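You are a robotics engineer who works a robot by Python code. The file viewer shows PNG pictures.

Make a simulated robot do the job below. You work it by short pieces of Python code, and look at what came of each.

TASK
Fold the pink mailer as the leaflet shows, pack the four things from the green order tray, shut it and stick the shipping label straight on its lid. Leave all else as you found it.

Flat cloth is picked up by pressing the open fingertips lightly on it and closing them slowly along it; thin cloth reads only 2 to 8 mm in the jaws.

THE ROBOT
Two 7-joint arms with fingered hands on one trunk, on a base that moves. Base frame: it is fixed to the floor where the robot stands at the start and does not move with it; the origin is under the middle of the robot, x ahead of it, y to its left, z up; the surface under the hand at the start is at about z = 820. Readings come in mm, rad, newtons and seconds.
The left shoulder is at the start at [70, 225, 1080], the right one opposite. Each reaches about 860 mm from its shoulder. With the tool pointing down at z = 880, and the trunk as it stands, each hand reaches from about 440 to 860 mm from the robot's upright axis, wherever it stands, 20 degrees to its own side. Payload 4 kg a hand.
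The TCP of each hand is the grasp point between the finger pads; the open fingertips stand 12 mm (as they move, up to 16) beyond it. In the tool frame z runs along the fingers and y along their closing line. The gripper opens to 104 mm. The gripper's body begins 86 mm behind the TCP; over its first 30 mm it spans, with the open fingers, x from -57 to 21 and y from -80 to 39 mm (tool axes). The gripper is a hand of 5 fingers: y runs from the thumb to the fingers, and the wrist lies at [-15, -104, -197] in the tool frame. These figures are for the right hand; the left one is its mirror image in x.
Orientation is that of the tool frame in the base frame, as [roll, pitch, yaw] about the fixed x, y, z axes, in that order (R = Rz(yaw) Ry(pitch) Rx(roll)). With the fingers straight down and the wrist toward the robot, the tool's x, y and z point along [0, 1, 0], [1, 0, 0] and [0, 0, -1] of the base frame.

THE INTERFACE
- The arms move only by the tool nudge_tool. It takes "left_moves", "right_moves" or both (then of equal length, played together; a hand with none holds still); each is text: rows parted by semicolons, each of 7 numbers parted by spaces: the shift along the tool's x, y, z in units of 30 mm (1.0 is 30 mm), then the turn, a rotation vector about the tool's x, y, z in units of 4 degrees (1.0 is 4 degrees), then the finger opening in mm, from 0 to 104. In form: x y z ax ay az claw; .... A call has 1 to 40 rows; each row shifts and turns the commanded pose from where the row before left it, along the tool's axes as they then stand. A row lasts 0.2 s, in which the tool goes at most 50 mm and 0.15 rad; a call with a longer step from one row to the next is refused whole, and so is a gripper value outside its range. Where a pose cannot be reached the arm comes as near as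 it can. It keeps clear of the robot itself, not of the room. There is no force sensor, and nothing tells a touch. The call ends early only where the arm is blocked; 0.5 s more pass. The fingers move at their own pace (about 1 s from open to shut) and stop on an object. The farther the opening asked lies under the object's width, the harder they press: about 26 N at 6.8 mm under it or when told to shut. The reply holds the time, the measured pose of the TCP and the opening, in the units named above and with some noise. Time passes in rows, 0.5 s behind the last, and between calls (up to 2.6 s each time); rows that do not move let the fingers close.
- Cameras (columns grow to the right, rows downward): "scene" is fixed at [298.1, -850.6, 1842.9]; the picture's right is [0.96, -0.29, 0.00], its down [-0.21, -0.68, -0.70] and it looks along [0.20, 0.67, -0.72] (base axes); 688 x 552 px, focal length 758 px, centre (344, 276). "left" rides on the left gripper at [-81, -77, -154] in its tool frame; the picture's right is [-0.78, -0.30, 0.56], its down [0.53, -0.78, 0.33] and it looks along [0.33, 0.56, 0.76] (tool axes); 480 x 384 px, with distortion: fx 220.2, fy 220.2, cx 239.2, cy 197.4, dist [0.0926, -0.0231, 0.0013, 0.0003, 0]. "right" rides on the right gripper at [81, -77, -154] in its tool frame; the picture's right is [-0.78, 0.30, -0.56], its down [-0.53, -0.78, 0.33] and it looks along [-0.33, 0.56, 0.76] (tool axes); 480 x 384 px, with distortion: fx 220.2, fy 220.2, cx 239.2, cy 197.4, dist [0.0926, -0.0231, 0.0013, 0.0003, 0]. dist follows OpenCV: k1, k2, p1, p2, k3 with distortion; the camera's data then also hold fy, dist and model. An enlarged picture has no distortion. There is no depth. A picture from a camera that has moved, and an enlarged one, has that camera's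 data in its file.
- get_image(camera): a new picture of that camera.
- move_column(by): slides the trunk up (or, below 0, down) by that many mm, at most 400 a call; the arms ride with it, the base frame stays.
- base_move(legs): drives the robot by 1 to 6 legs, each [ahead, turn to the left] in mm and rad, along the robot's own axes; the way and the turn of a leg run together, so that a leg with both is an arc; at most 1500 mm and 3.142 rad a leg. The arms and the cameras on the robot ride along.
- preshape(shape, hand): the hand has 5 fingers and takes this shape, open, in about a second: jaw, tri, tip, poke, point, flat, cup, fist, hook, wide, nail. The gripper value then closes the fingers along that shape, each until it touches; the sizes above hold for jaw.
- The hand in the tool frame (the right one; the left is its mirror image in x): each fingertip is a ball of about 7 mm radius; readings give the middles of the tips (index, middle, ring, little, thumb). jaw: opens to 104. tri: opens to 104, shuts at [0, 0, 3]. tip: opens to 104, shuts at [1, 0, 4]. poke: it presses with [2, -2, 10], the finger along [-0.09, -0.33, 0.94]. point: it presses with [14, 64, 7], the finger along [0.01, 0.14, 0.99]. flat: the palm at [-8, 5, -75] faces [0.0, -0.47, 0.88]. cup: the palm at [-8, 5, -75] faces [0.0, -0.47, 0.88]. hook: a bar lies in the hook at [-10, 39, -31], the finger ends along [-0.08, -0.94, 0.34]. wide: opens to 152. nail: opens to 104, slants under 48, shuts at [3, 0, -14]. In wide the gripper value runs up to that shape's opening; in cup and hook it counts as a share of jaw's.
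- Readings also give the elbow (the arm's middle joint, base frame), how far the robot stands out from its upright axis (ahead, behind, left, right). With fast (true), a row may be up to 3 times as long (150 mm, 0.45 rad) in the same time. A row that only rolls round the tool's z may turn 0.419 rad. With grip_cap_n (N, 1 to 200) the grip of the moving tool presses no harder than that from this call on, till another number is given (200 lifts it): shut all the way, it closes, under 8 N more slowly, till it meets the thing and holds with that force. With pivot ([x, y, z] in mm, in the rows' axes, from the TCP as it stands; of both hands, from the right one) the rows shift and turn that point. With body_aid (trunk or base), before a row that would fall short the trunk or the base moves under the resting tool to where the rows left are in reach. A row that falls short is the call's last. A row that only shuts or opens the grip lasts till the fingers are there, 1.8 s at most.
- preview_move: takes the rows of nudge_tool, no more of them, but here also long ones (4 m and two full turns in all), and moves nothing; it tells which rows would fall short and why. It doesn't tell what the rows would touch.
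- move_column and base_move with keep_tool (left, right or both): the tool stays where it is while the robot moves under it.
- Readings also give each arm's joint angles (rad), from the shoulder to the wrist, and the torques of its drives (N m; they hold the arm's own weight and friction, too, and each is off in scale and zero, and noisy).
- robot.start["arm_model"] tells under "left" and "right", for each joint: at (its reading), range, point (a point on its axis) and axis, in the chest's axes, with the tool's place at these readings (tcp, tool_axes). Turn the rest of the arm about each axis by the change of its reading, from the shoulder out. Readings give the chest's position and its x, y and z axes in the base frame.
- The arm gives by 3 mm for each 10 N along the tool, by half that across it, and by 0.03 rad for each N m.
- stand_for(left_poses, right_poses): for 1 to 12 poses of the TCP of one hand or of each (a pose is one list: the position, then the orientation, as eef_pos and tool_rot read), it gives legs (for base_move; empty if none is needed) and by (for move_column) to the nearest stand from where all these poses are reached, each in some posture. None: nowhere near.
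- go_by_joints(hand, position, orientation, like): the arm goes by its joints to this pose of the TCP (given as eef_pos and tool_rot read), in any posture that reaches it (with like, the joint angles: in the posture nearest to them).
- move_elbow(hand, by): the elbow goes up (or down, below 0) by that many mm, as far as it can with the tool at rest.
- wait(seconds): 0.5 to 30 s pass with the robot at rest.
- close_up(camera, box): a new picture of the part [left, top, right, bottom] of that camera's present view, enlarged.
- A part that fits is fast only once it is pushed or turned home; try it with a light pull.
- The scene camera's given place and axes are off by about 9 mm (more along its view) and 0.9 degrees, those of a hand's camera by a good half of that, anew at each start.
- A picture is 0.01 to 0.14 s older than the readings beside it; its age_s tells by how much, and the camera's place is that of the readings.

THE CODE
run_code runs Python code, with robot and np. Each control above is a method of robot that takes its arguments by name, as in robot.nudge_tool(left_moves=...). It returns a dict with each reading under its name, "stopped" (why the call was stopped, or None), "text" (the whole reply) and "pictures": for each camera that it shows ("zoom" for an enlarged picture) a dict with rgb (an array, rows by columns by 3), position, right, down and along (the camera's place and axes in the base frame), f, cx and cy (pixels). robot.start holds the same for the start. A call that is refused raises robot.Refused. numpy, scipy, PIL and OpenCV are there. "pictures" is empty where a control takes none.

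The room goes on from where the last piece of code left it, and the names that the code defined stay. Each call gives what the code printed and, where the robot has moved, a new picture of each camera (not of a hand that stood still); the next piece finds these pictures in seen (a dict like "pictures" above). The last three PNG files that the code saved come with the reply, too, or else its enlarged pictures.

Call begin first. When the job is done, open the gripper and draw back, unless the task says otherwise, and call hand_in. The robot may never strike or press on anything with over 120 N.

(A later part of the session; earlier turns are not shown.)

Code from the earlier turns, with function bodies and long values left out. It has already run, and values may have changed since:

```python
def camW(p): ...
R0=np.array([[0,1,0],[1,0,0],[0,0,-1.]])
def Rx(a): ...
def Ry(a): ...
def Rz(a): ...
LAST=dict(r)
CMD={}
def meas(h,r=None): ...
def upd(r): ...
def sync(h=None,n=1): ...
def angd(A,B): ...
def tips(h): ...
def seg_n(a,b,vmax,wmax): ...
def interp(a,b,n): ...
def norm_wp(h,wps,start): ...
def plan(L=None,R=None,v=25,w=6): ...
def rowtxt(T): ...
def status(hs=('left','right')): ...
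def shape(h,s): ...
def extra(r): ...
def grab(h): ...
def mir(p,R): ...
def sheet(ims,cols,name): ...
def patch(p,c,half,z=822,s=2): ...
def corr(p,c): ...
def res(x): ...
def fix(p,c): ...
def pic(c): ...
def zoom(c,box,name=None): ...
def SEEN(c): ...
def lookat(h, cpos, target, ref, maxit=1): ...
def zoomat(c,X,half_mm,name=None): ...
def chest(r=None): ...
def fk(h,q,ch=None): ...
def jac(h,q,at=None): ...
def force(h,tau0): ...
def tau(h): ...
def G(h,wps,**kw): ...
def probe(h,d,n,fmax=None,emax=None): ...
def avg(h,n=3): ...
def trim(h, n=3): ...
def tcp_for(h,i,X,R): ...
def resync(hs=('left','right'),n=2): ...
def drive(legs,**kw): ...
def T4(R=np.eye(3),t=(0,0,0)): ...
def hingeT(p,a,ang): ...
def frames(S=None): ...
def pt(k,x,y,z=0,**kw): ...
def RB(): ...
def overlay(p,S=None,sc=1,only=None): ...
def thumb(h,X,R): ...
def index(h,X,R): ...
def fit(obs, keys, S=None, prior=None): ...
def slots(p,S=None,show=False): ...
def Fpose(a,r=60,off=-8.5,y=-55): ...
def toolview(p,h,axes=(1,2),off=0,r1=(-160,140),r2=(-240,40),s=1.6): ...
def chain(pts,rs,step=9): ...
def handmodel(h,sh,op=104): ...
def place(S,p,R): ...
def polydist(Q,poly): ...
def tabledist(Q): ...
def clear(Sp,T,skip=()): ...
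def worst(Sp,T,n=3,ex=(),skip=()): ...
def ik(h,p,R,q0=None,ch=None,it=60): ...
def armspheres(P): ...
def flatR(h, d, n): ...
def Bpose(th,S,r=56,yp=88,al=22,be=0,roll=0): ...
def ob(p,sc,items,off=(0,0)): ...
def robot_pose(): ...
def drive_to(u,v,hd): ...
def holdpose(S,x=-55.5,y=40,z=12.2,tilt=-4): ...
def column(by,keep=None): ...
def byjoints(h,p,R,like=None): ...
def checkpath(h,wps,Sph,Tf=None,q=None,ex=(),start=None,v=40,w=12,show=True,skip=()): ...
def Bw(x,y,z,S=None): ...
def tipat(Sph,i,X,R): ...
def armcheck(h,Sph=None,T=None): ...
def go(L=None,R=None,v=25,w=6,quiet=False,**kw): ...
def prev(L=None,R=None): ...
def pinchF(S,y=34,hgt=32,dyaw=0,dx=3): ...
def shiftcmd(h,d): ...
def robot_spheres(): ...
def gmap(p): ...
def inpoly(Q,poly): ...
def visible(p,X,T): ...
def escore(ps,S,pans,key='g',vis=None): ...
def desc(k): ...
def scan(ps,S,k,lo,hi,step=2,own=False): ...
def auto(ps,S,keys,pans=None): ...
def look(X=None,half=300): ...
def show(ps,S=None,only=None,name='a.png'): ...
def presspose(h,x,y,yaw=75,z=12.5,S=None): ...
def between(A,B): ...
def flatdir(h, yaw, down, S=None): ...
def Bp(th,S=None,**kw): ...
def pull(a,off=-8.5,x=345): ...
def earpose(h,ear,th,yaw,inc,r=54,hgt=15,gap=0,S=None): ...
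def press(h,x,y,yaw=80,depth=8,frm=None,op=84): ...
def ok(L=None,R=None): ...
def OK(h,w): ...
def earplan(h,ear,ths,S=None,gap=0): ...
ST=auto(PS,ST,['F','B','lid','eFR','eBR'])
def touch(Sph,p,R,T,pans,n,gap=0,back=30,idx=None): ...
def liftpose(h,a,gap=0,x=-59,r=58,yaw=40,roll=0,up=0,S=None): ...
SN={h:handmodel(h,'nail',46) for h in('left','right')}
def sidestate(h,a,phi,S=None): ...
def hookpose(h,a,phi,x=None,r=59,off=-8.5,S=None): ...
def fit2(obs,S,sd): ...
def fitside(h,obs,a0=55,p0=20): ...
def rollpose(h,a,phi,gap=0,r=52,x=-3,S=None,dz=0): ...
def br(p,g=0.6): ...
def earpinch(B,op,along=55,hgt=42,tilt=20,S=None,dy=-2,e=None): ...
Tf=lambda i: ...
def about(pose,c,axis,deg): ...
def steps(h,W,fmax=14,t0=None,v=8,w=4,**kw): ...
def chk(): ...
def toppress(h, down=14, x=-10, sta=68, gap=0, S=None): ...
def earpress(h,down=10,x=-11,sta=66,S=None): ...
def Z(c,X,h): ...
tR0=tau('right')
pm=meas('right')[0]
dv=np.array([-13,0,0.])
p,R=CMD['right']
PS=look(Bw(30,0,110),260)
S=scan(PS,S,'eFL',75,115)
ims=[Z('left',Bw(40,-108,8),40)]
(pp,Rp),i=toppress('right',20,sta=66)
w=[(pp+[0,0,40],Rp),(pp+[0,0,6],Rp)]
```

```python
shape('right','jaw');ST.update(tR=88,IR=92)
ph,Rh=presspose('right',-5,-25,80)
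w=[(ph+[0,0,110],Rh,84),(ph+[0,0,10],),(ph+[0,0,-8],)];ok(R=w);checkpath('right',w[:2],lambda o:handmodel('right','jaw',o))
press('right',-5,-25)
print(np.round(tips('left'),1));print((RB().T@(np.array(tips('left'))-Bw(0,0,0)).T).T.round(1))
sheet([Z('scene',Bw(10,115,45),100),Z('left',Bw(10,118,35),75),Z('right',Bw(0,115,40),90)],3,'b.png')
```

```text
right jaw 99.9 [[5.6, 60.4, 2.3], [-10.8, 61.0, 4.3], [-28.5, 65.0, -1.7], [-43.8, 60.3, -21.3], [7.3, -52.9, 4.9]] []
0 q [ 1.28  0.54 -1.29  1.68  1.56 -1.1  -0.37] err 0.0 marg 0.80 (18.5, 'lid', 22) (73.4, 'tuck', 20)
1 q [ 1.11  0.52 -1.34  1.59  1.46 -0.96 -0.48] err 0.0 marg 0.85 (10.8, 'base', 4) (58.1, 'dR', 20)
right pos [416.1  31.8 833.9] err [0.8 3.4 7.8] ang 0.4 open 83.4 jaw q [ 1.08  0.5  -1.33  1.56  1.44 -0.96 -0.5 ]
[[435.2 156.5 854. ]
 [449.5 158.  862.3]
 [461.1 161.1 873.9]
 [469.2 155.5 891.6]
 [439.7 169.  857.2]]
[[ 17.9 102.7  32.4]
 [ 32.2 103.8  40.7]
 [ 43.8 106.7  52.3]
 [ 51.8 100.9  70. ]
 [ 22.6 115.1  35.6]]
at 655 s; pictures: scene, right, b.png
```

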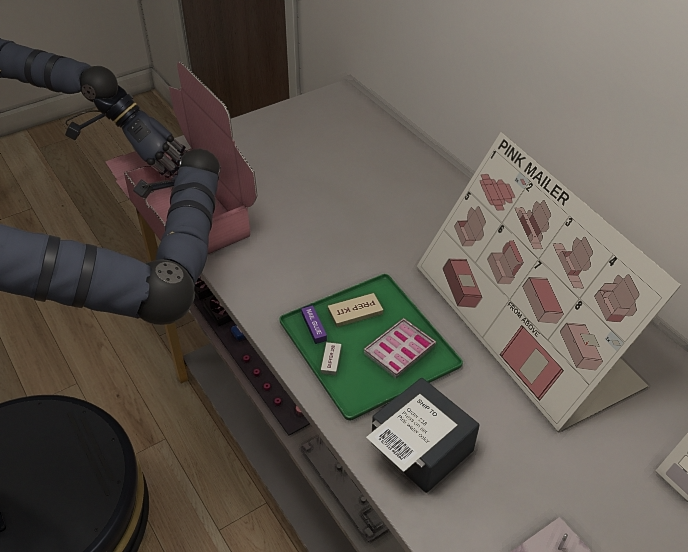

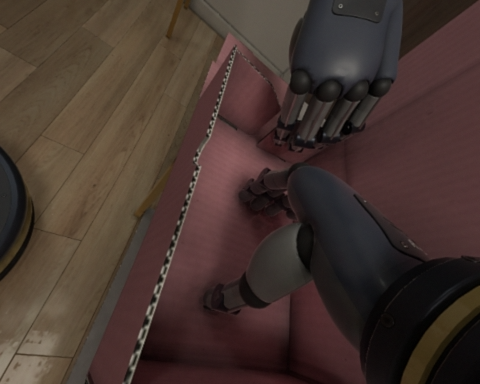

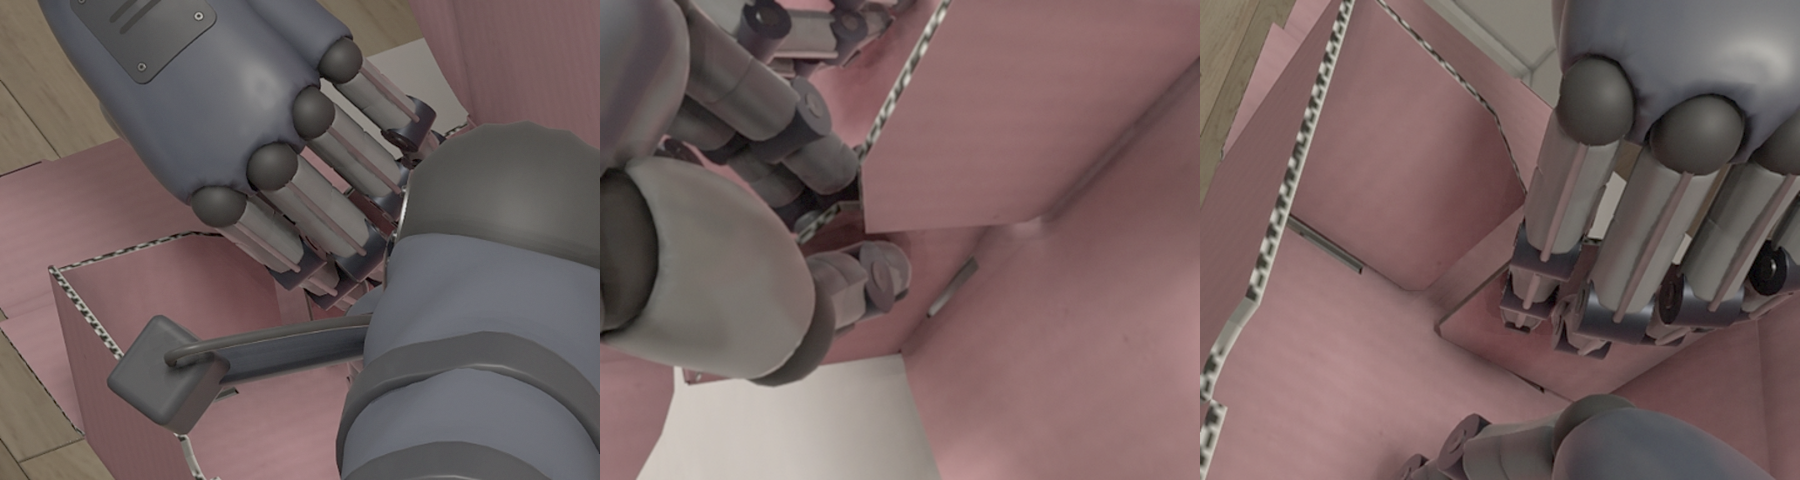

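```python
p,R=CMD['left'];dy=RB()@[0,1,0]
go(L=[(p+[1,0,2.5],R),(p+[1,0,2.5]+dy*10,Rz(-5)@R)],v=5,w=3)
print((RB().T@(np.array(tips('left'))-Bw(0,0,0)).T).T.round(1))
go(L=[(CMD['left'][0],CMD['left'][1],34)],quiet=True)
p,R=CMD['left']
w=[(p+[-12,0,60],R,34),(np.r_[Bw(-10,190,0)[:2],965],Rz(ST['yaw']-90)@Ry(0)@R0,34)];ok(L=w);go(L=w,v=15)
shape('left','nail');go(L=[(CMD['left'][0],CMD['left'][1],46)],quiet=True)
PS=look(Bw(0,100,80),260)
obs=slots(PS[0],show=True)+slots(PS[2])+slots(PS[1],show=True)
S=auto(PS,dict(ST,eBL=89,eFL=91,B=88),['u','v','yaw','B','F','eBL','eFL']);show(PS,S)
sheet([overlay(br(x),S,sc=600/x['rgb'].shape[1],only=['base','eFL','eBL','SL','IL']) for x in (zoomat('left',Bw(0,116,35),100),zoomat('right',Bw(0,116,35),100),zoomat('scene',Bw(-50,230,0),110))],3,'b.png')
```

```text
left pos [439.4 170.4 863.8] err [-2.  -1.6 -0.1] ang 0.6 open 0.1 jaw q [ 1.02  0.9  -1.28  1.82  1.46 -0.74 -1.08]
[[ 18.9 113.6  35.9]
 [ 33.1 112.1  43. ]
 [ 46.2 113.2  55. ]
 [ 52.5 108.9  73.5]
 [ 24.7 125.5  39.1]]
left pos [402.4 242.4 963.9] err [-2.9 -0.7 -1.1] ang 0.8 open 32.1 jaw q [ 1.24  0.96 -1.16  1.66  1.91 -1.31 -0.92]
left nail 90.4 [[-0.1, 58.1, 2.9], [9.8, -4.2, -43.1], [25.0, -7.2, -52.6], [37.1, -8.8, -56.9], [0.1, -58.6, 0.9]] []
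(-40, -113.7) [370.294 -57.64  822.1  ] 0.32
(-40, 113.7) [389.09  174.701 822.1  ] 0.69
(40, -113.7) [471.273 -59.309 822.1  ] 0.32
(40, 113.7) [469.069 177.531 822.1  ] 0.62
(-40, 113.7) [373.09  167.201 822.1  ] 0.71
(40, 113.7) [456.569 170.031 822.1  ] 0.81
{'u': 420.0, 'v': 54.4, 'yaw': 2.2, 'B': 86.1, 'F': 91.0, 'eBL': 88.9, 'eFL': 91.0}
at 663 s; pictures: scene, left, a.png, b.png
```

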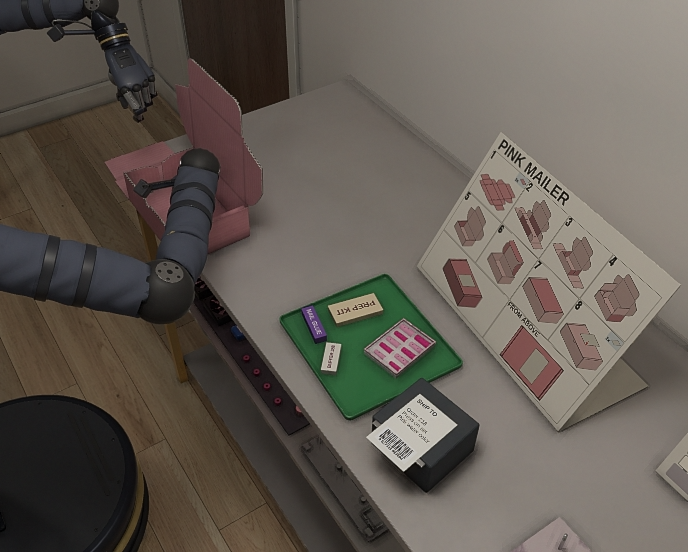

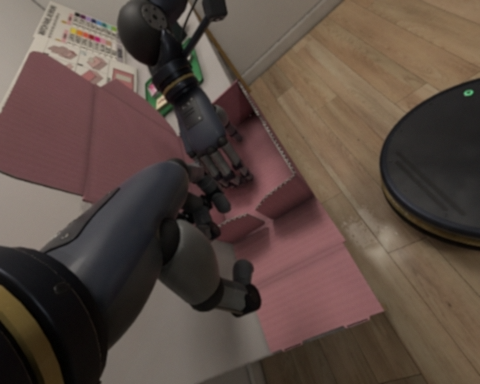

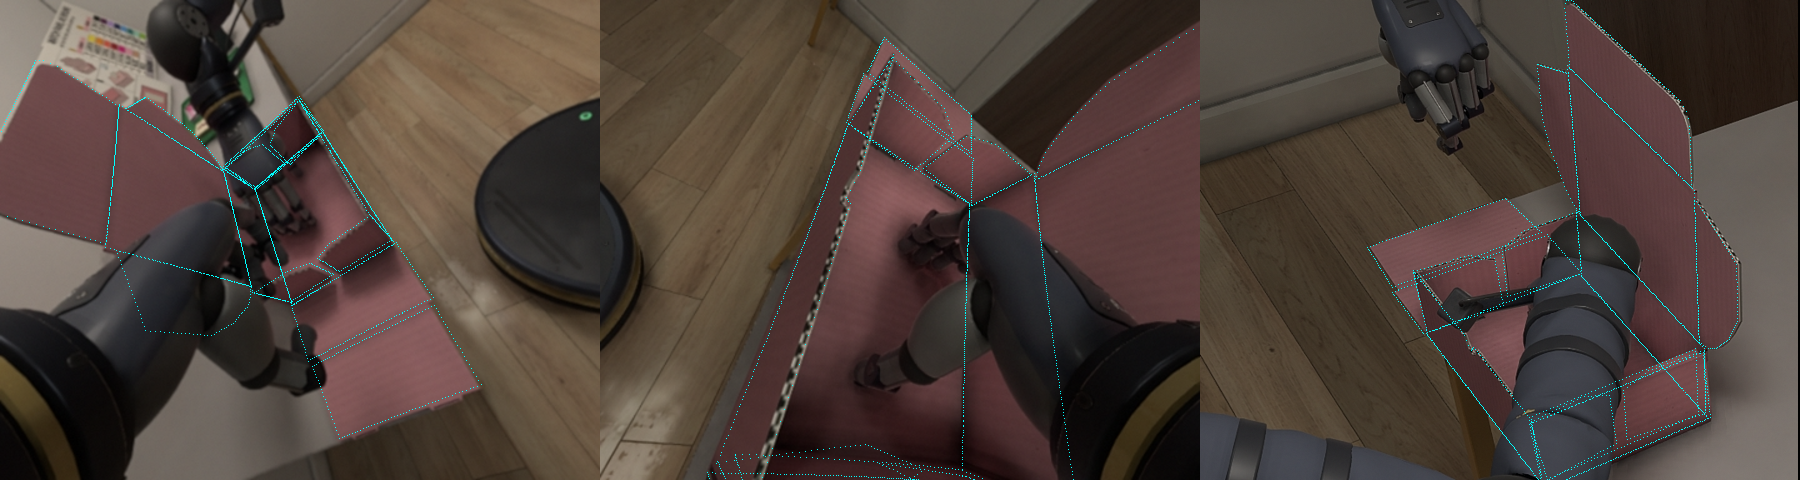

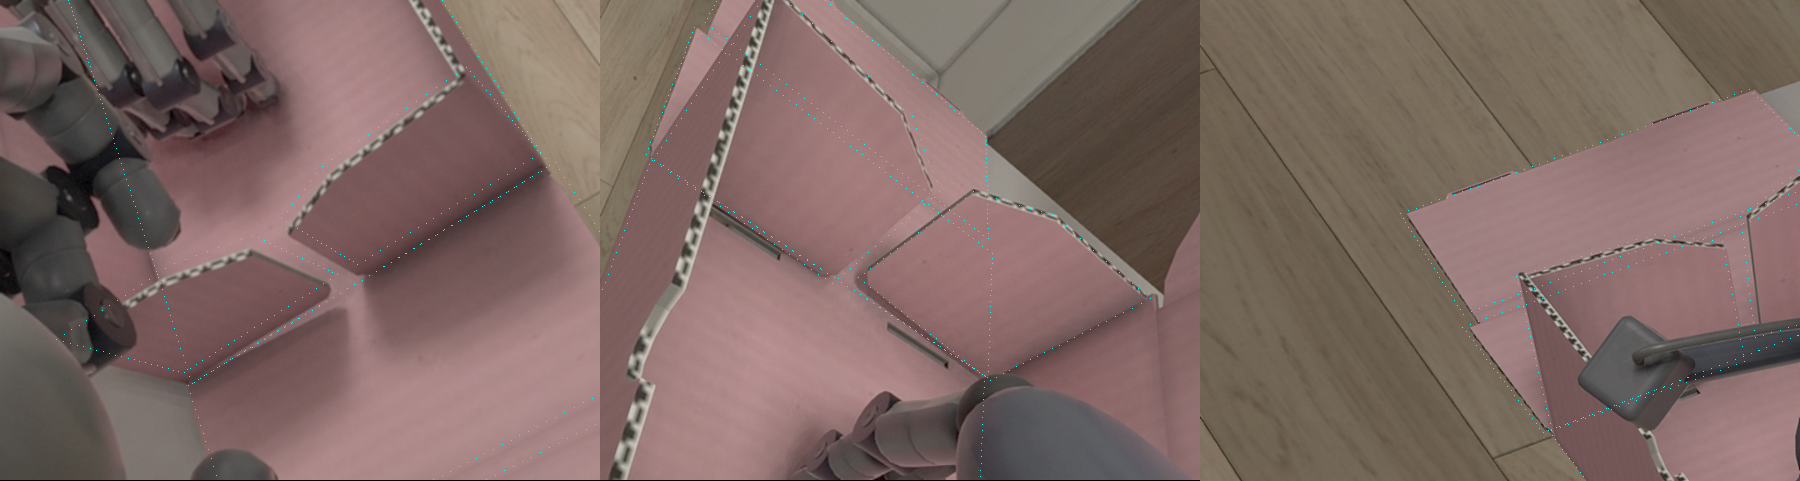

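```python
ST.update(S)
A=[hookpose('left',0,0,r=90,off=110),hookpose('left',0,0,r=90,off=40),hookpose('left',0,0,r=90,off=-14),hookpose('left',0,0,r=59,off=-14)]
SW=[(0,0),(10,0),(20,0),(30,0),(40,0),(45,15),(55,17),(65,20),(75,22),(85,25),(90,32),(91,44),(91,55)]
Wsw=[hookpose('left',a,p,r=(59 if a<=40 else 56)) for a,p in SW]
Tf=lambda i: frames() if i<4 else frames(sidestate('left',*SW[i-4]))
checkpath('left',A+Wsw,SN['left'],Tf,skip=('IL',))
ok(L=A+Wsw)
go(L=A[:3],v=20)
print(np.round(tips('left'),1),pt('IL',-60,199+90,-14))
sheet([overlay(br(x),None,sc=600/x['rgb'].shape[1],only=['base','SL','IL']) for x in (zoomat('left',Bw(-55,270,0),70),zoomat('scene',Bw(-50,260,0),110))],2,'b.png')
```

```text
0 q [ 0.82  1.24 -1.02  1.57  2.6  -1.22 -1.63] err 0.0 marg 0.26 (67.9, 'dL', 53) (214.0, 'dL', 20)
1 q [ 0.72  1.16 -1.05  1.45  2.59 -1.21 -1.78] err 0.0 marg 0.27 (43.8, 'table', 4) (204.1, 'IL', 20)
2 q [ 0.66  1.07 -1.07  1.32  2.58 -1.22 -1.89] err 0.0 marg 0.28 (10.8, 'table', 39) (172.8, 'IL', 20)
3 q [ 0.68  1.05 -1.1   1.39  2.56 -1.14 -1.85] err 0.0 marg 0.30 (10.3, 'table', 39) (148.9, 'IL', 20)
4 q [ 0.69  1.06 -1.1   1.41  2.57 -1.14 -1.84] err 0.0 marg 0.29 (12.0, 'table', 4) (152.1, 'IL', 20)
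5 q [ 0.76  1.11 -1.14  1.49  2.54 -1.1  -1.77] err 0.0 marg 0.32 (17.2, 'table', 63) (152.8, 'IL', 20)
6 q [ 0.85  1.13 -1.2   1.54  2.51 -1.07 -1.68] err 0.0 marg 0.35 (27.3, 'table', 63) (153.4, 'IL', 20)
7 q [ 0.95  1.12 -1.23  1.56  2.45 -1.06 -1.57] err 0.0 marg 0.41 (39.1, 'tL', 0) (153.8, 'IL', 20)
8 q [ 1.03  1.08 -1.25  1.57  2.39 -1.06 -1.46] err 0.0 marg 0.48 (46.3, 'tL', 0) (154.2, 'IL', 20)
9 q [ 1.12  1.04 -1.27  1.62  2.25 -1.05 -1.28] err 0.0 marg 0.61 (48.3, 'tL', 4) (153.6, 'IL', 20)
10 q [ 1.17  0.99 -1.28  1.64  2.15 -1.05 -1.15] err 0.0 marg 0.71 (43.4, 'dL', 22) (155.1, 'IL', 20)
11 q [ 1.21  0.93 -1.28  1.68  2.05 -1.06 -1.01] err 0.0 marg 0.82 (44.1, 'dL', 22) (148.4, 'dL', 20)
12 q [ 1.23  0.87 -1.27  1.7   1.97 -1.06 -0.9 ] err 0.0 marg 0.82 (44.4, 'dL', 22) (135.9, 'dL', 20)
13 q [ 1.23  0.81 -1.27  1.7   1.91 -1.05 -0.83] err 0.0 marg 0.81 (44.5, 'lid', 22) (123.6, 'dL', 20)
14 q [ 1.23  0.76 -1.27  1.69  1.86 -1.05 -0.78] err 0.0 marg 0.82 (41.2, 'tL', 63) (114.5, 'dL', 20)
15 q [ 1.2   0.73 -1.26  1.69  1.84 -1.03 -0.77] err 0.0 marg 0.83 (35.6, 'tL', 63) (106.0, 'dL', 20)
16 q [ 1.16  0.72 -1.24  1.68  1.85 -0.99 -0.8 ] err 0.0 marg 0.84 (30.3, 'tL', 63) (98.0, 'dL', 20)
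left pos [349.  308.4 813.5] err [-1.7  1.2  1.9] ang 0.5 open 45.8 nail q [ 0.66  1.08 -1.07  1.33  2.58 -1.23 -1.88]
[[349.  291.  842.1]
 [357.4 337.4 850.3]
 [373.  345.1 855.2]
 [384.8 350.1 861.1]
 [347.2 342.3 807.9]] [348.911 340.873 807.6  ]
at 666 s; pictures: scene, left, b.png
```

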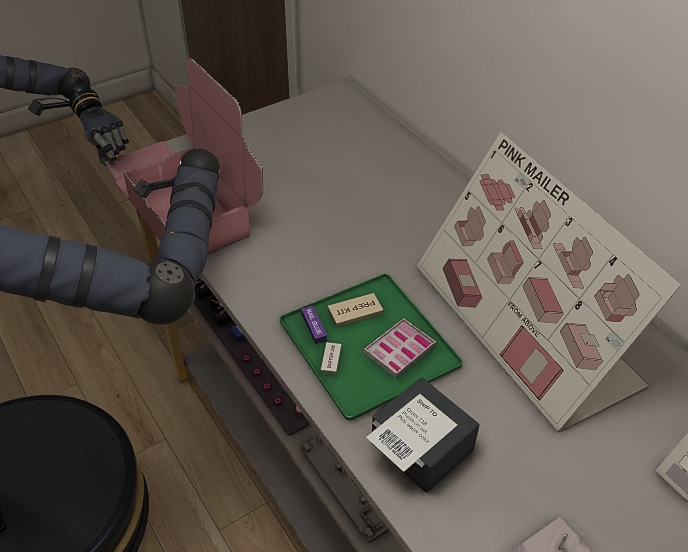

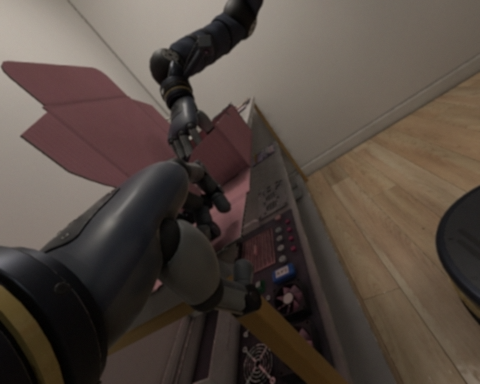

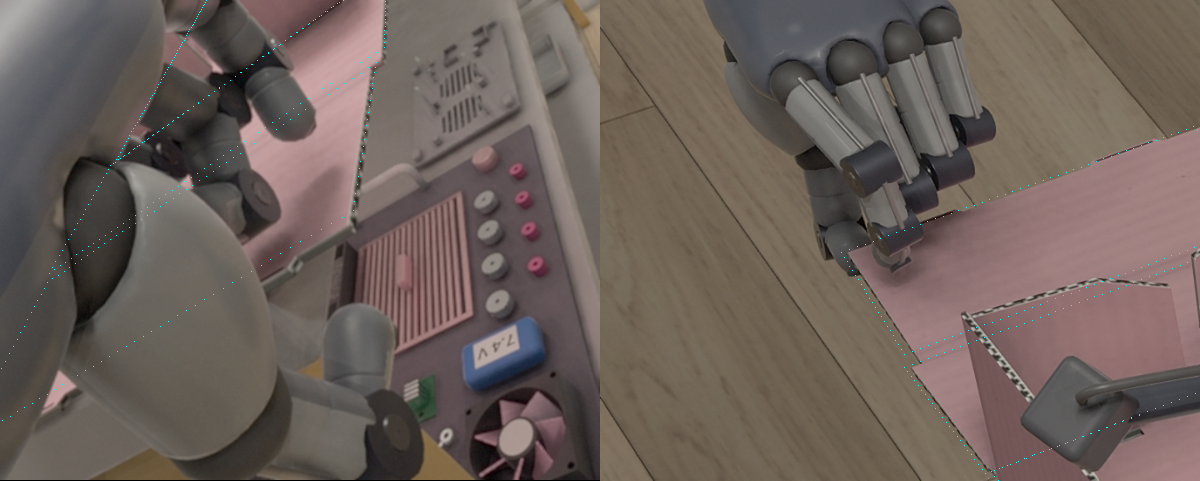

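```python
go(L=A[3:],v=10,quiet=True)
go(L=Wsw[:6],v=12,w=4)
PS=look(Bw(0,150,60),260);S=sidestate('left',45,15)
S=auto(PS,S,['u','v','yaw','SL','IL']);show(PS,S);status()
```

```text
left pos [392.6 230.1 915.7] err [-2.2 -0.3 -1.8] ang 0.4 open 46.1 nail q [ 1.03  1.03 -1.15  1.63  2.19 -1.09 -1.24]
{'u': 419.9, 'v': 52.2, 'yaw': 2.5, 'SL': 50.9, 'IL': -7.1}
left pos [392.6 230.1 915.7] err [-2.2 -0.3 -1.8] ang 0.4 open 46.1 nail q [ 1.03  1.03 -1.15  1.63  2.19 -1.09 -1.24]
right pos [416.2  31.6 833.8] err [0.9 3.3 7.7] ang 0.5 open 82.3 jaw q [ 1.08  0.5  -1.33  1.56  1.44 -0.96 -0.5 ]
at 671 s; pictures: scene, left, a.png
```

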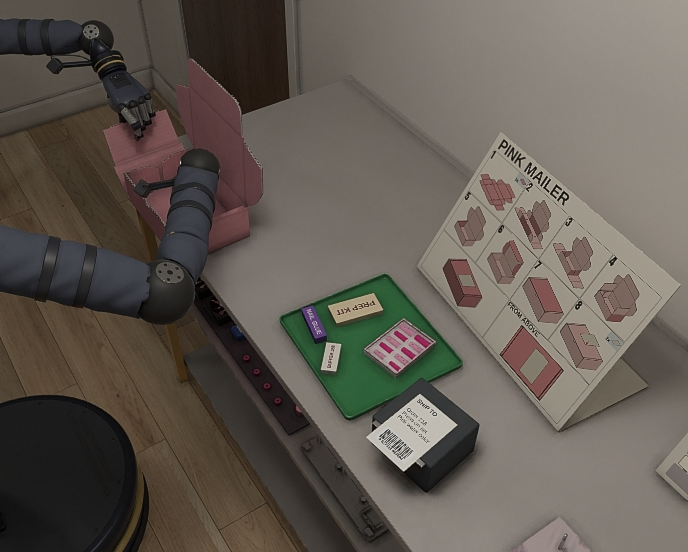

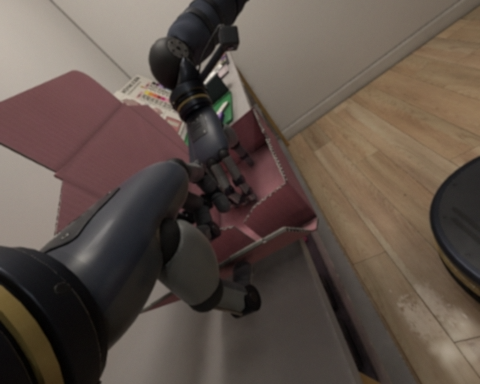

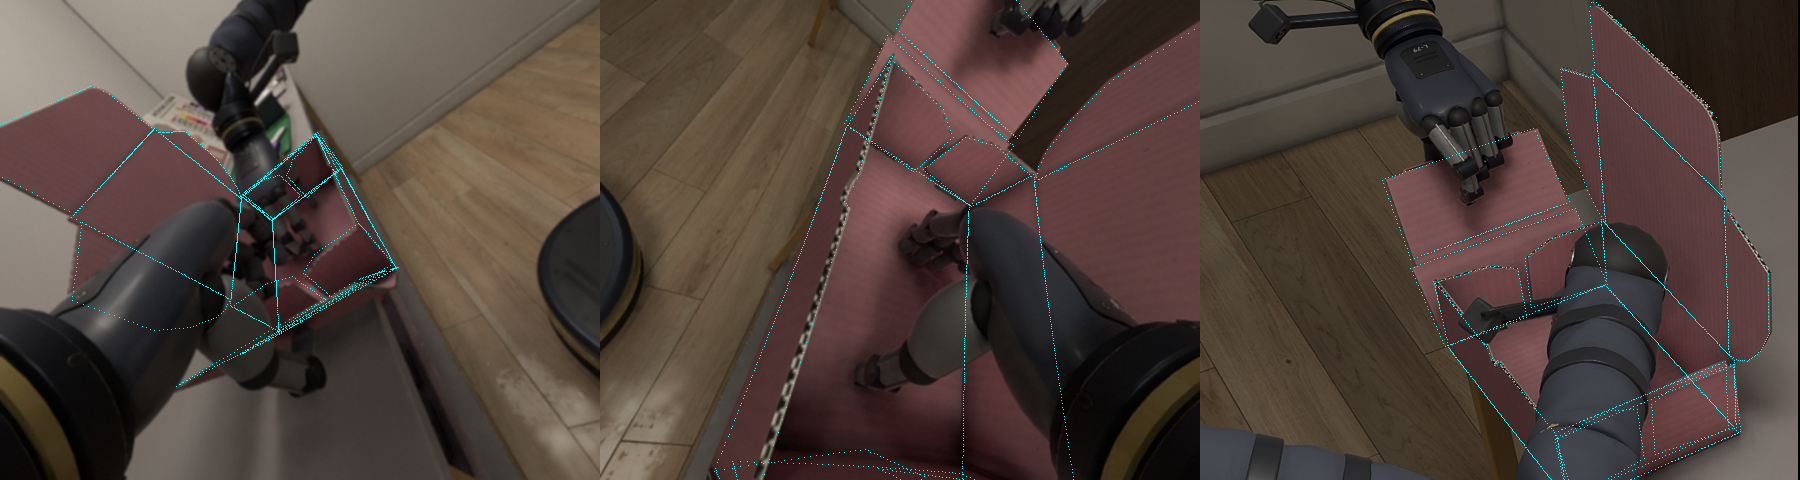

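```python
go(L=Wsw[6:11],v=12,w=4)
PS=look(Bw(0,150,60),260);S=sidestate('left',90,32)
S=auto(PS,S,['u','v','yaw','SL','IL']);show(PS,S);status()
```

```text
left pos [404.8 117.6 940. ] err [-1.2  0.4 -1.9] ang 0.4 open 45.6 nail q [ 1.26  0.78 -1.32  1.7   1.89 -1.02 -0.78]
{'u': 419.4, 'v': 52.7, 'yaw': 2.5, 'SL': 96.4, 'IL': 7.5}
left pos [404.8 117.6 940. ] err [-1.2  0.4 -1.9] ang 0.4 open 45.6 nail q [ 1.26  0.78 -1.32  1.7   1.89 -1.02 -0.78]
right pos [416.1  31.5 833.8] err [0.9 3.2 7.7] ang 0.4 open 82.1 jaw q [ 1.1   0.5  -1.35  1.56  1.45 -0.95 -0.5 ]
at 674 s; pictures: scene, left, a.png
```

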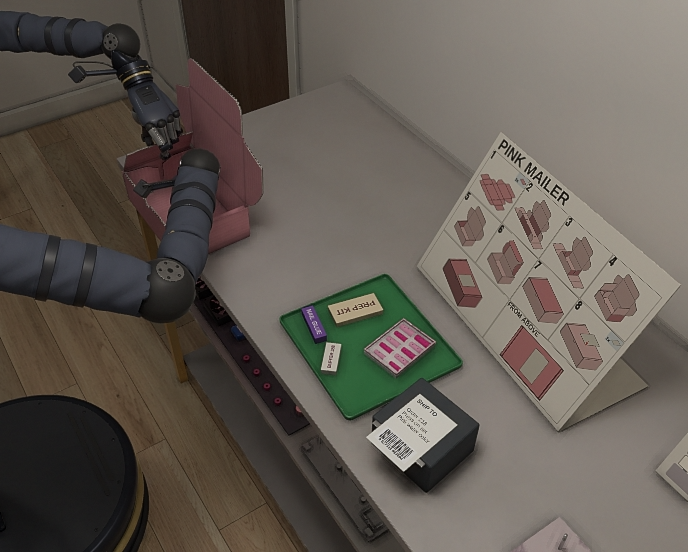

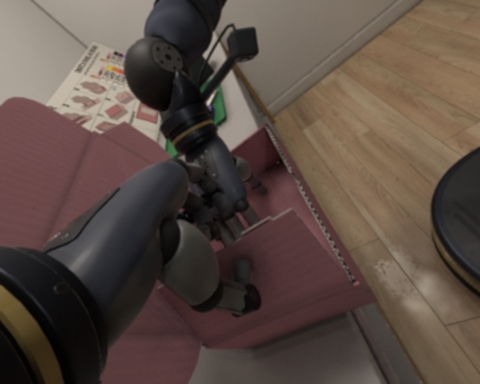

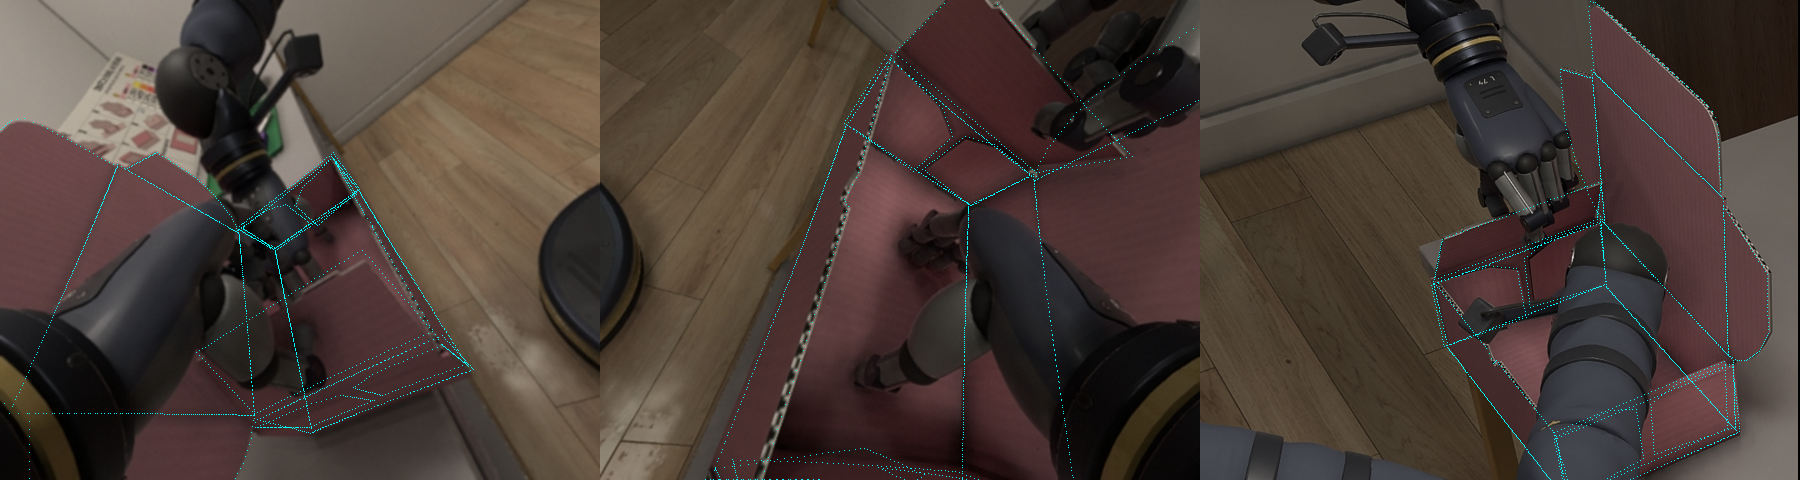

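```python
ST.update(u=S['u'],v=53.3,yaw=S['yaw'])
SpR=place(handmodel('right','jaw',82),*meas('right'))
for x in Wsw[10:]: print(between(place(SN['left'],*x),SpR))
steps('left',[hookpose('left',91,44,r=56),hookpose('left',91,54,r=56)],fmax=18,v=10)
PS=look(Bw(0,150,60),260);show(PS,sidestate('left',91,54))
back=[hookpose('left',a,p,r=56) for a,p in((91,44),(90,32),(85,25),(75,22),(65,21),(55,20),(48,20))]
ok(L=back);go(L=back,v=15,w=5)
PS=look(Bw(0,150,60),260);S=fitside(PS,'left') if False else auto(PS,sidestate('left',52,23),['u','v','yaw','SL','IL']);show(PS,S,name='b.png')
```

```text
33.2
22.3
14.1
0 err [-2.4  0.4 -0.2] F [-0.2  0.5  0.5] open 45.2 /46
1 err [-2.9 -0.1 -0.2] F [-0.8 -0.   0.8] open 45.7 /46
left pos [394.9 219.9 923.7] err [-3.   0.1  0. ] ang 0.6 open 45.8 nail q [ 1.09  1.01 -1.19  1.65  2.15 -1.08 -1.17]
{'u': 420.1, 'v': 52.1, 'yaw': 2.4, 'SL': 53.9, 'IL': 6.6}
at 678 s; pictures: scene, left, a.png, b.png
```

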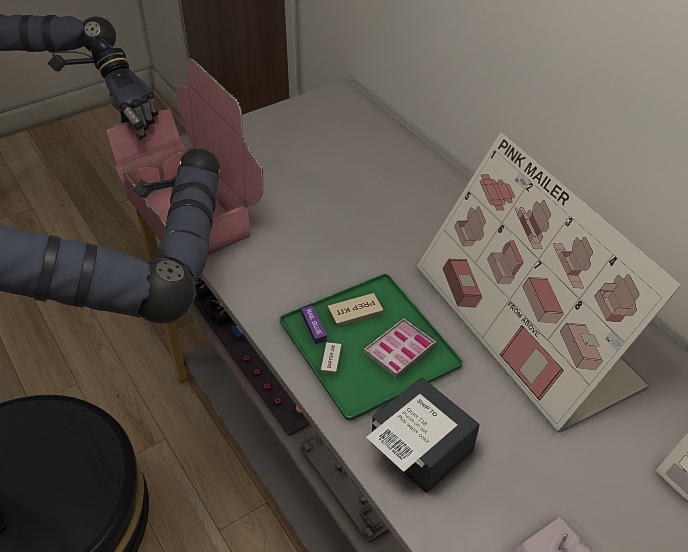

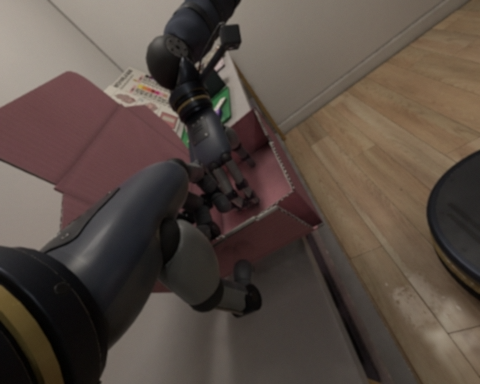

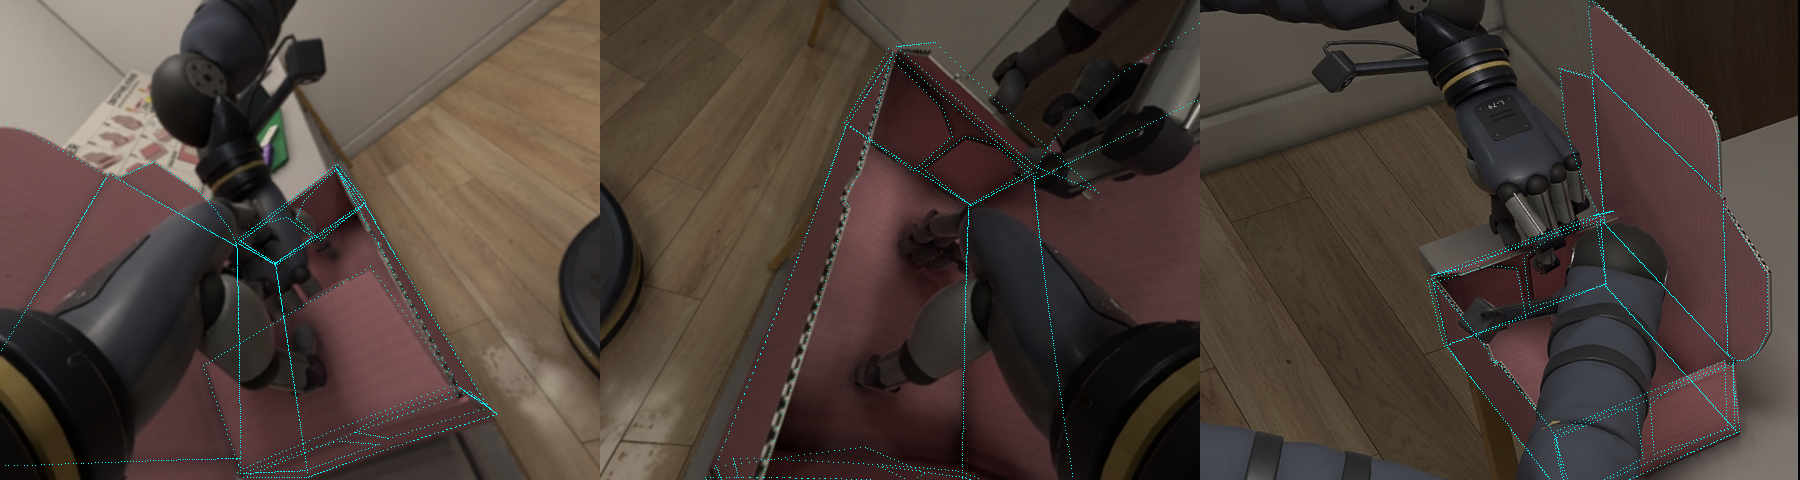

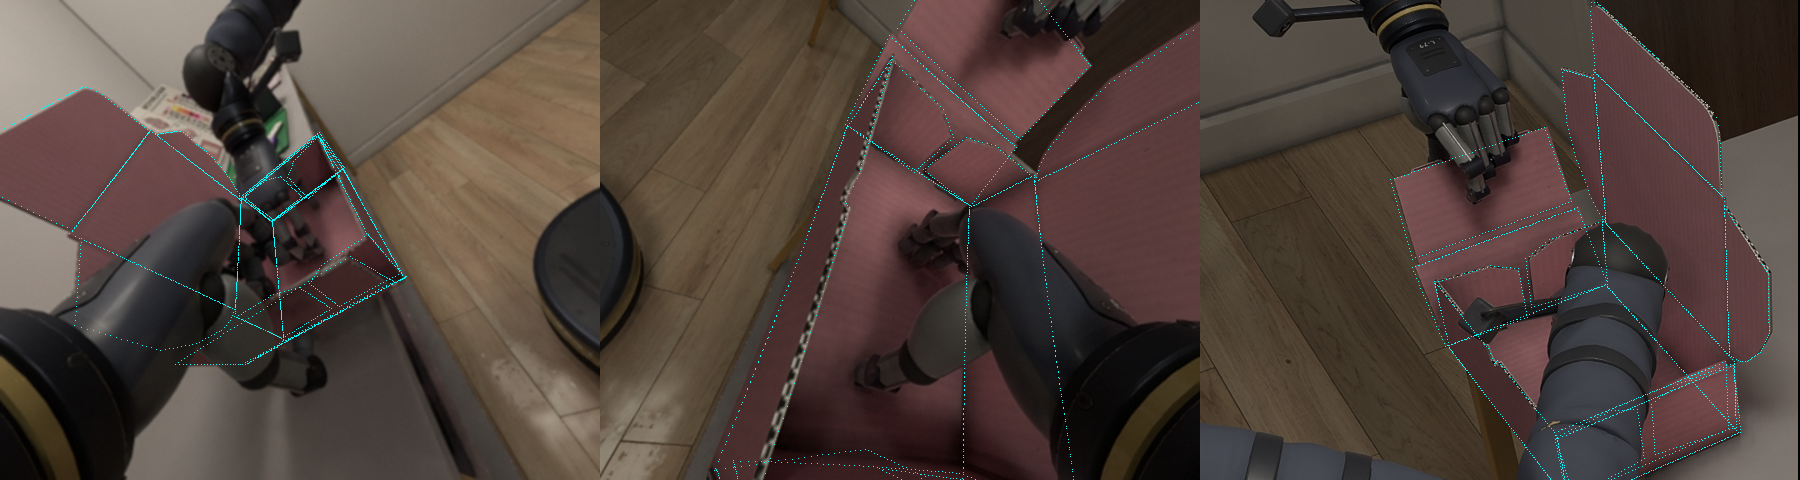

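```python
p,R=CMD['left'];w=[(p+[0,6,25],R),(p+[0,25,70],R)];checkpath('left',w,SN['left'],frames(sidestate('left',52,22)));ok(L=w);go(L=w,v=15,quiet=True)
shape('left','jaw')
PS=look(Bw(0,150,60),260);S=auto(PS,sidestate('left',52,20),['u','v','yaw','SL','IL']);show(PS,S)
a0=52;f0=20;ST.update(u=S['u'],v=53,yaw=S['yaw'],SL=a0,tL=f0/2,IL=f0/2)
g=rollpose('left',a0,f0,gap=35)
Ap=[(np.r_[CMD['left'][0][0],g[0][1]+15,CMD['left'][0][2]],CMD['left'][1],56),(g[0]+[0,10,60],g[1],56),g,rollpose('left',a0,f0,gap=4)]
seqL=[(a0,f0),(65,22),(78,24),(88,28),(91,45),(91,60),(91,75),(91,90),(91,105),(91,112),(91,120),(90.5,127),(90.5,135),(90.5,142),(90.5,150),(90,158),(90,166),(90,173),(90,180)]
pathL=[rollpose('left',a,p) for a,p in seqL]
Tf=lambda i: frames() if i<4 else frames(sidestate('left',*seqL[i-4]))
checkpath('left',Ap+pathL,lambda o:handmodel('left','jaw',o),Tf,skip=())
print([between(place(handmodel('left','jaw',x[2]),x[0],x[1]),SpR) for x in pathL]);ok(L=Ap+pathL)
```

```text
0 q [ 1.13  1.02 -1.17  1.66  2.16 -1.11 -1.14] err 0.0 marg 0.70 (11.9, 'IL', 4) (178.3, 'IL', 20)
1 q [ 1.19  1.06 -1.13  1.65  2.19 -1.21 -1.1 ] err 0.0 marg 0.67 (30.6, 'IL', 4) (199.7, 'IL', 20)
left jaw 93.5 [[-6.8, 55.3, 2.9], [11.1, 51.3, 3.1], [27.3, 50.3, 1.8], [42.8, 48.5, -14.6], [-1.3, -57.8, 2.4]] []
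{'u': 419.5, 'v': 53.1, 'yaw': 2.3, 'SL': 52.4, 'IL': 11.3}
0 q [ 1.17  1.14 -1.1   1.52  2.27 -1.34 -1.27] err 0.0 marg 0.59 (43.7, 'IL', 1) (244.1, 'IL', 20)
1 q [ 0.69  1.   -0.74  1.24  2.68 -1.47 -1.67] err 0.0 marg 0.18 (46.7, 'IL', 0) (240.6, 'table', 20)
2 q [ 0.62  0.9  -0.71  1.13  2.61 -1.5  -1.77] err 0.0 marg 0.23 (33.3, 'IL', 0) (197.3, 'table', 20)
3 q [ 0.62  0.9  -0.72  1.23  2.6  -1.41 -1.73] err 0.0 marg 0.26 (4.0, 'IL', 36) (180.6, 'table', 20)
4 q [ 0.62  0.9  -0.73  1.24  2.61 -1.4  -1.72] err 0.0 marg 0.26 (0.1, 'IL', 36) (178.7, 'table', 20)
5 q [ 0.64  0.9  -0.75  1.34  2.6  -1.3  -1.67] err 0.0 marg 0.27 (0.1, 'IL', 0) (169.5, 'table', 20)
6 q [ 0.67  0.89 -0.8   1.41  2.59 -1.21 -1.64] err 0.0 marg 0.28 (0.1, 'IL', 1) (157.9, 'table', 20)
7 q [ 0.7   0.87 -0.86  1.45  2.58 -1.13 -1.62] err 0.0 marg 0.29 (0.1, 'IL', 1) (145.8, 'table', 20)
8 q [ 0.77  0.88 -0.97  1.49  2.55 -1.04 -1.59] err 0.0 marg 0.32 (0.1, 'IL', 1) (143.6, 'table', 20)
9 q [ 0.84  0.88 -1.07  1.52  2.52 -0.98 -1.57] err 0.0 marg 0.34 (0.1, 'IL', 0) (144.8, 'table', 20)
10 q [ 0.95  0.89 -1.19  1.56  2.42 -0.92 -1.46] err 0.0 marg 0.44 (0.1, 'IL', 0) (135.6, 'dL', 20)
11 q [ 1.04  0.89 -1.28  1.59  2.29 -0.89 -1.32] err 0.0 marg 0.58 (0.1, 'IL', 0) (123.4, 'dL', 20)
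12 q [ 1.1   0.87 -1.34  1.61  2.15 -0.88 -1.2 ] err 0.0 marg 0.71 (0.1, 'IL', 0) (113.0, 'dL', 20)
13 q [ 1.11  0.85 -1.35  1.62  2.08 -0.89 -1.13] err 0.0 marg 0.78 (0.1, 'IL', 0) (108.4, 'dL', 20)
14 q [ 1.12  0.84 -1.36  1.63  2.   -0.91 -1.06] err 0.0 marg 0.86 (0.1, 'IL', 0) (103.6, 'dL', 20)
15 q [ 1.12  0.83 -1.35  1.63  1.95 -0.93 -1.03] err 0.0 marg 0.88 (0.1, 'IL', 0) (101.0, 'dL', 20)
16 q [ 1.12  0.82 -1.35  1.63  1.9  -0.95 -0.98] err 0.0 marg 0.88 (0.1, 'IL', 1) (97.8, 'dL', 20)
17 q [ 1.12  0.81 -1.34  1.63  1.85 -0.97 -0.95] err 0.0 marg 0.88 (0.1, 'IL', 1) (95.2, 'dL', 20)
18 q [ 1.12  0.8  -1.34  1.63  1.8  -0.99 -0.91] err 0.0 marg 0.88 (0.1, 'IL', 1) (92.6, 'dL', 20)
19 q [ 1.11  0.79 -1.33  1.63  1.78 -1.   -0.9 ] err 0.0 marg 0.88 (0.1, 'IL', 0) (91.9, 'dL', 20)
20 q [ 1.1   0.79 -1.32  1.63  1.75 -1.02 -0.9 ] err 0.0 marg 0.88 (0.1, 'IL', 0) (91.4, 'dL', 20)
21 q [ 1.09  0.79 -1.32  1.63  1.73 -1.03 -0.89] err 0.0 marg 0.88 (0.1, 'IL', 1) (91.1, 'dL', 20)
22 q [ 1.09  0.79 -1.31  1.63  1.72 -1.04 -0.88] err 0.0 marg 0.88 (0.1, 'IL', 1) (91.1, 'dL', 20)
[158.4, 137.6, 113.2, 88.5, 65.5, 52.1, 40.8, 31.0, 23.2, 20.8, 19.2, 20.6, 21.1, 23.2, 26.3, 28.7, 31.3, 34.6, 38.4]
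at 683 s; pictures: scene, left, a.png
```

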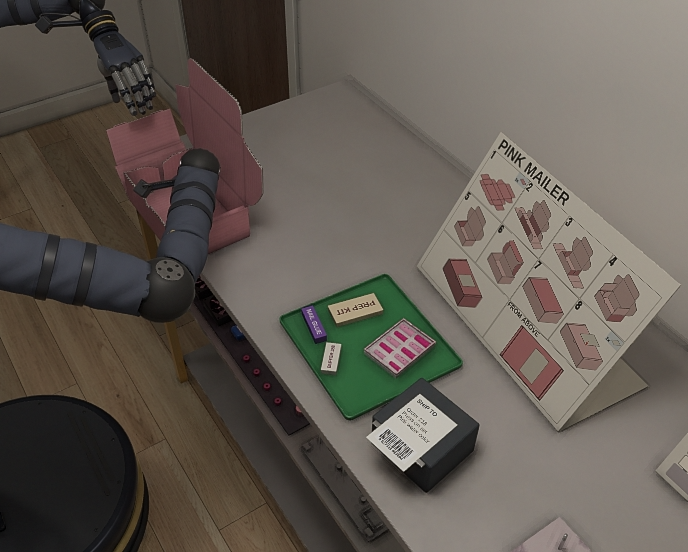

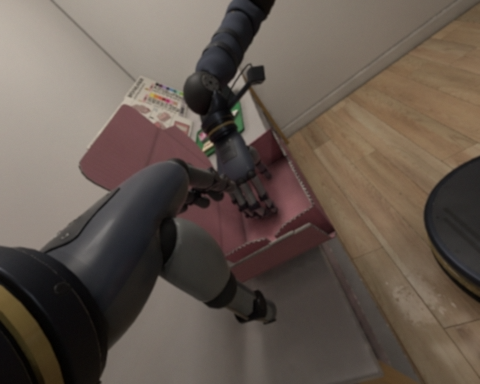

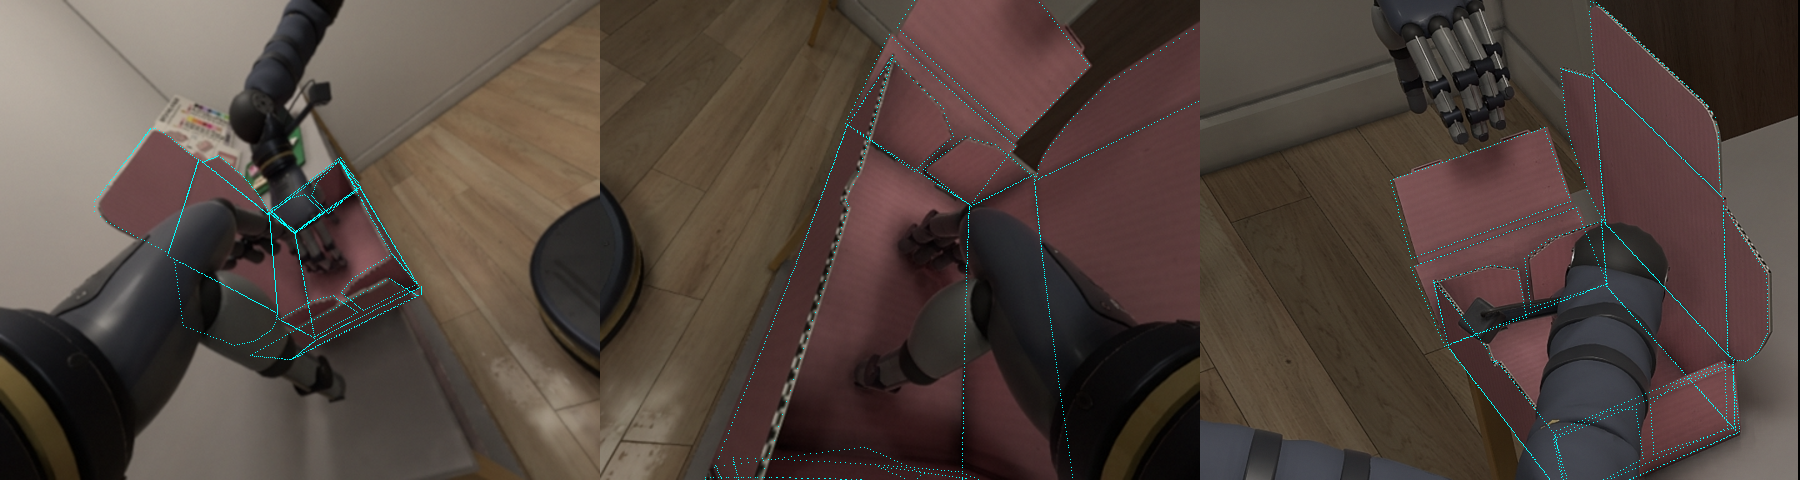

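```python
go(L=Ap,v=20,w=6,quiet=True,grip_cap_n=26)
go(L=pathL[:8],v=12,w=4)
tL0=tau('left')
steps('left',pathL[8:10],t0=tL0,fmax=14)
PS=look(Bw(0,80,60),250);show(PS,sidestate('left',91,112),only=['SL','tL','IL','F','base','B'])
sheet([Z('left',Bw(-70,115,68),30),Z('right',Bw(0,100,50),100),Z('scene',Bw(0,100,60),110)],3,'b.png')
```

```text
left pos [399.6 148.8 893.5] err [-2.1 -0.1 -0.1] ang 0.4 open 61.3 jaw q [ 0.78  0.81 -0.89  1.61  2.03 -1.05 -1.18]
0 err [-2.1  2.   2.5] F [-1.7  5.6  3.2] open 53.2 /57
1 err [-3.1  0.5  1.3] F [-2.8  3.8  2.4] open 54.2 /55
at 695 s; pictures: scene, left, a.png, b.png
```

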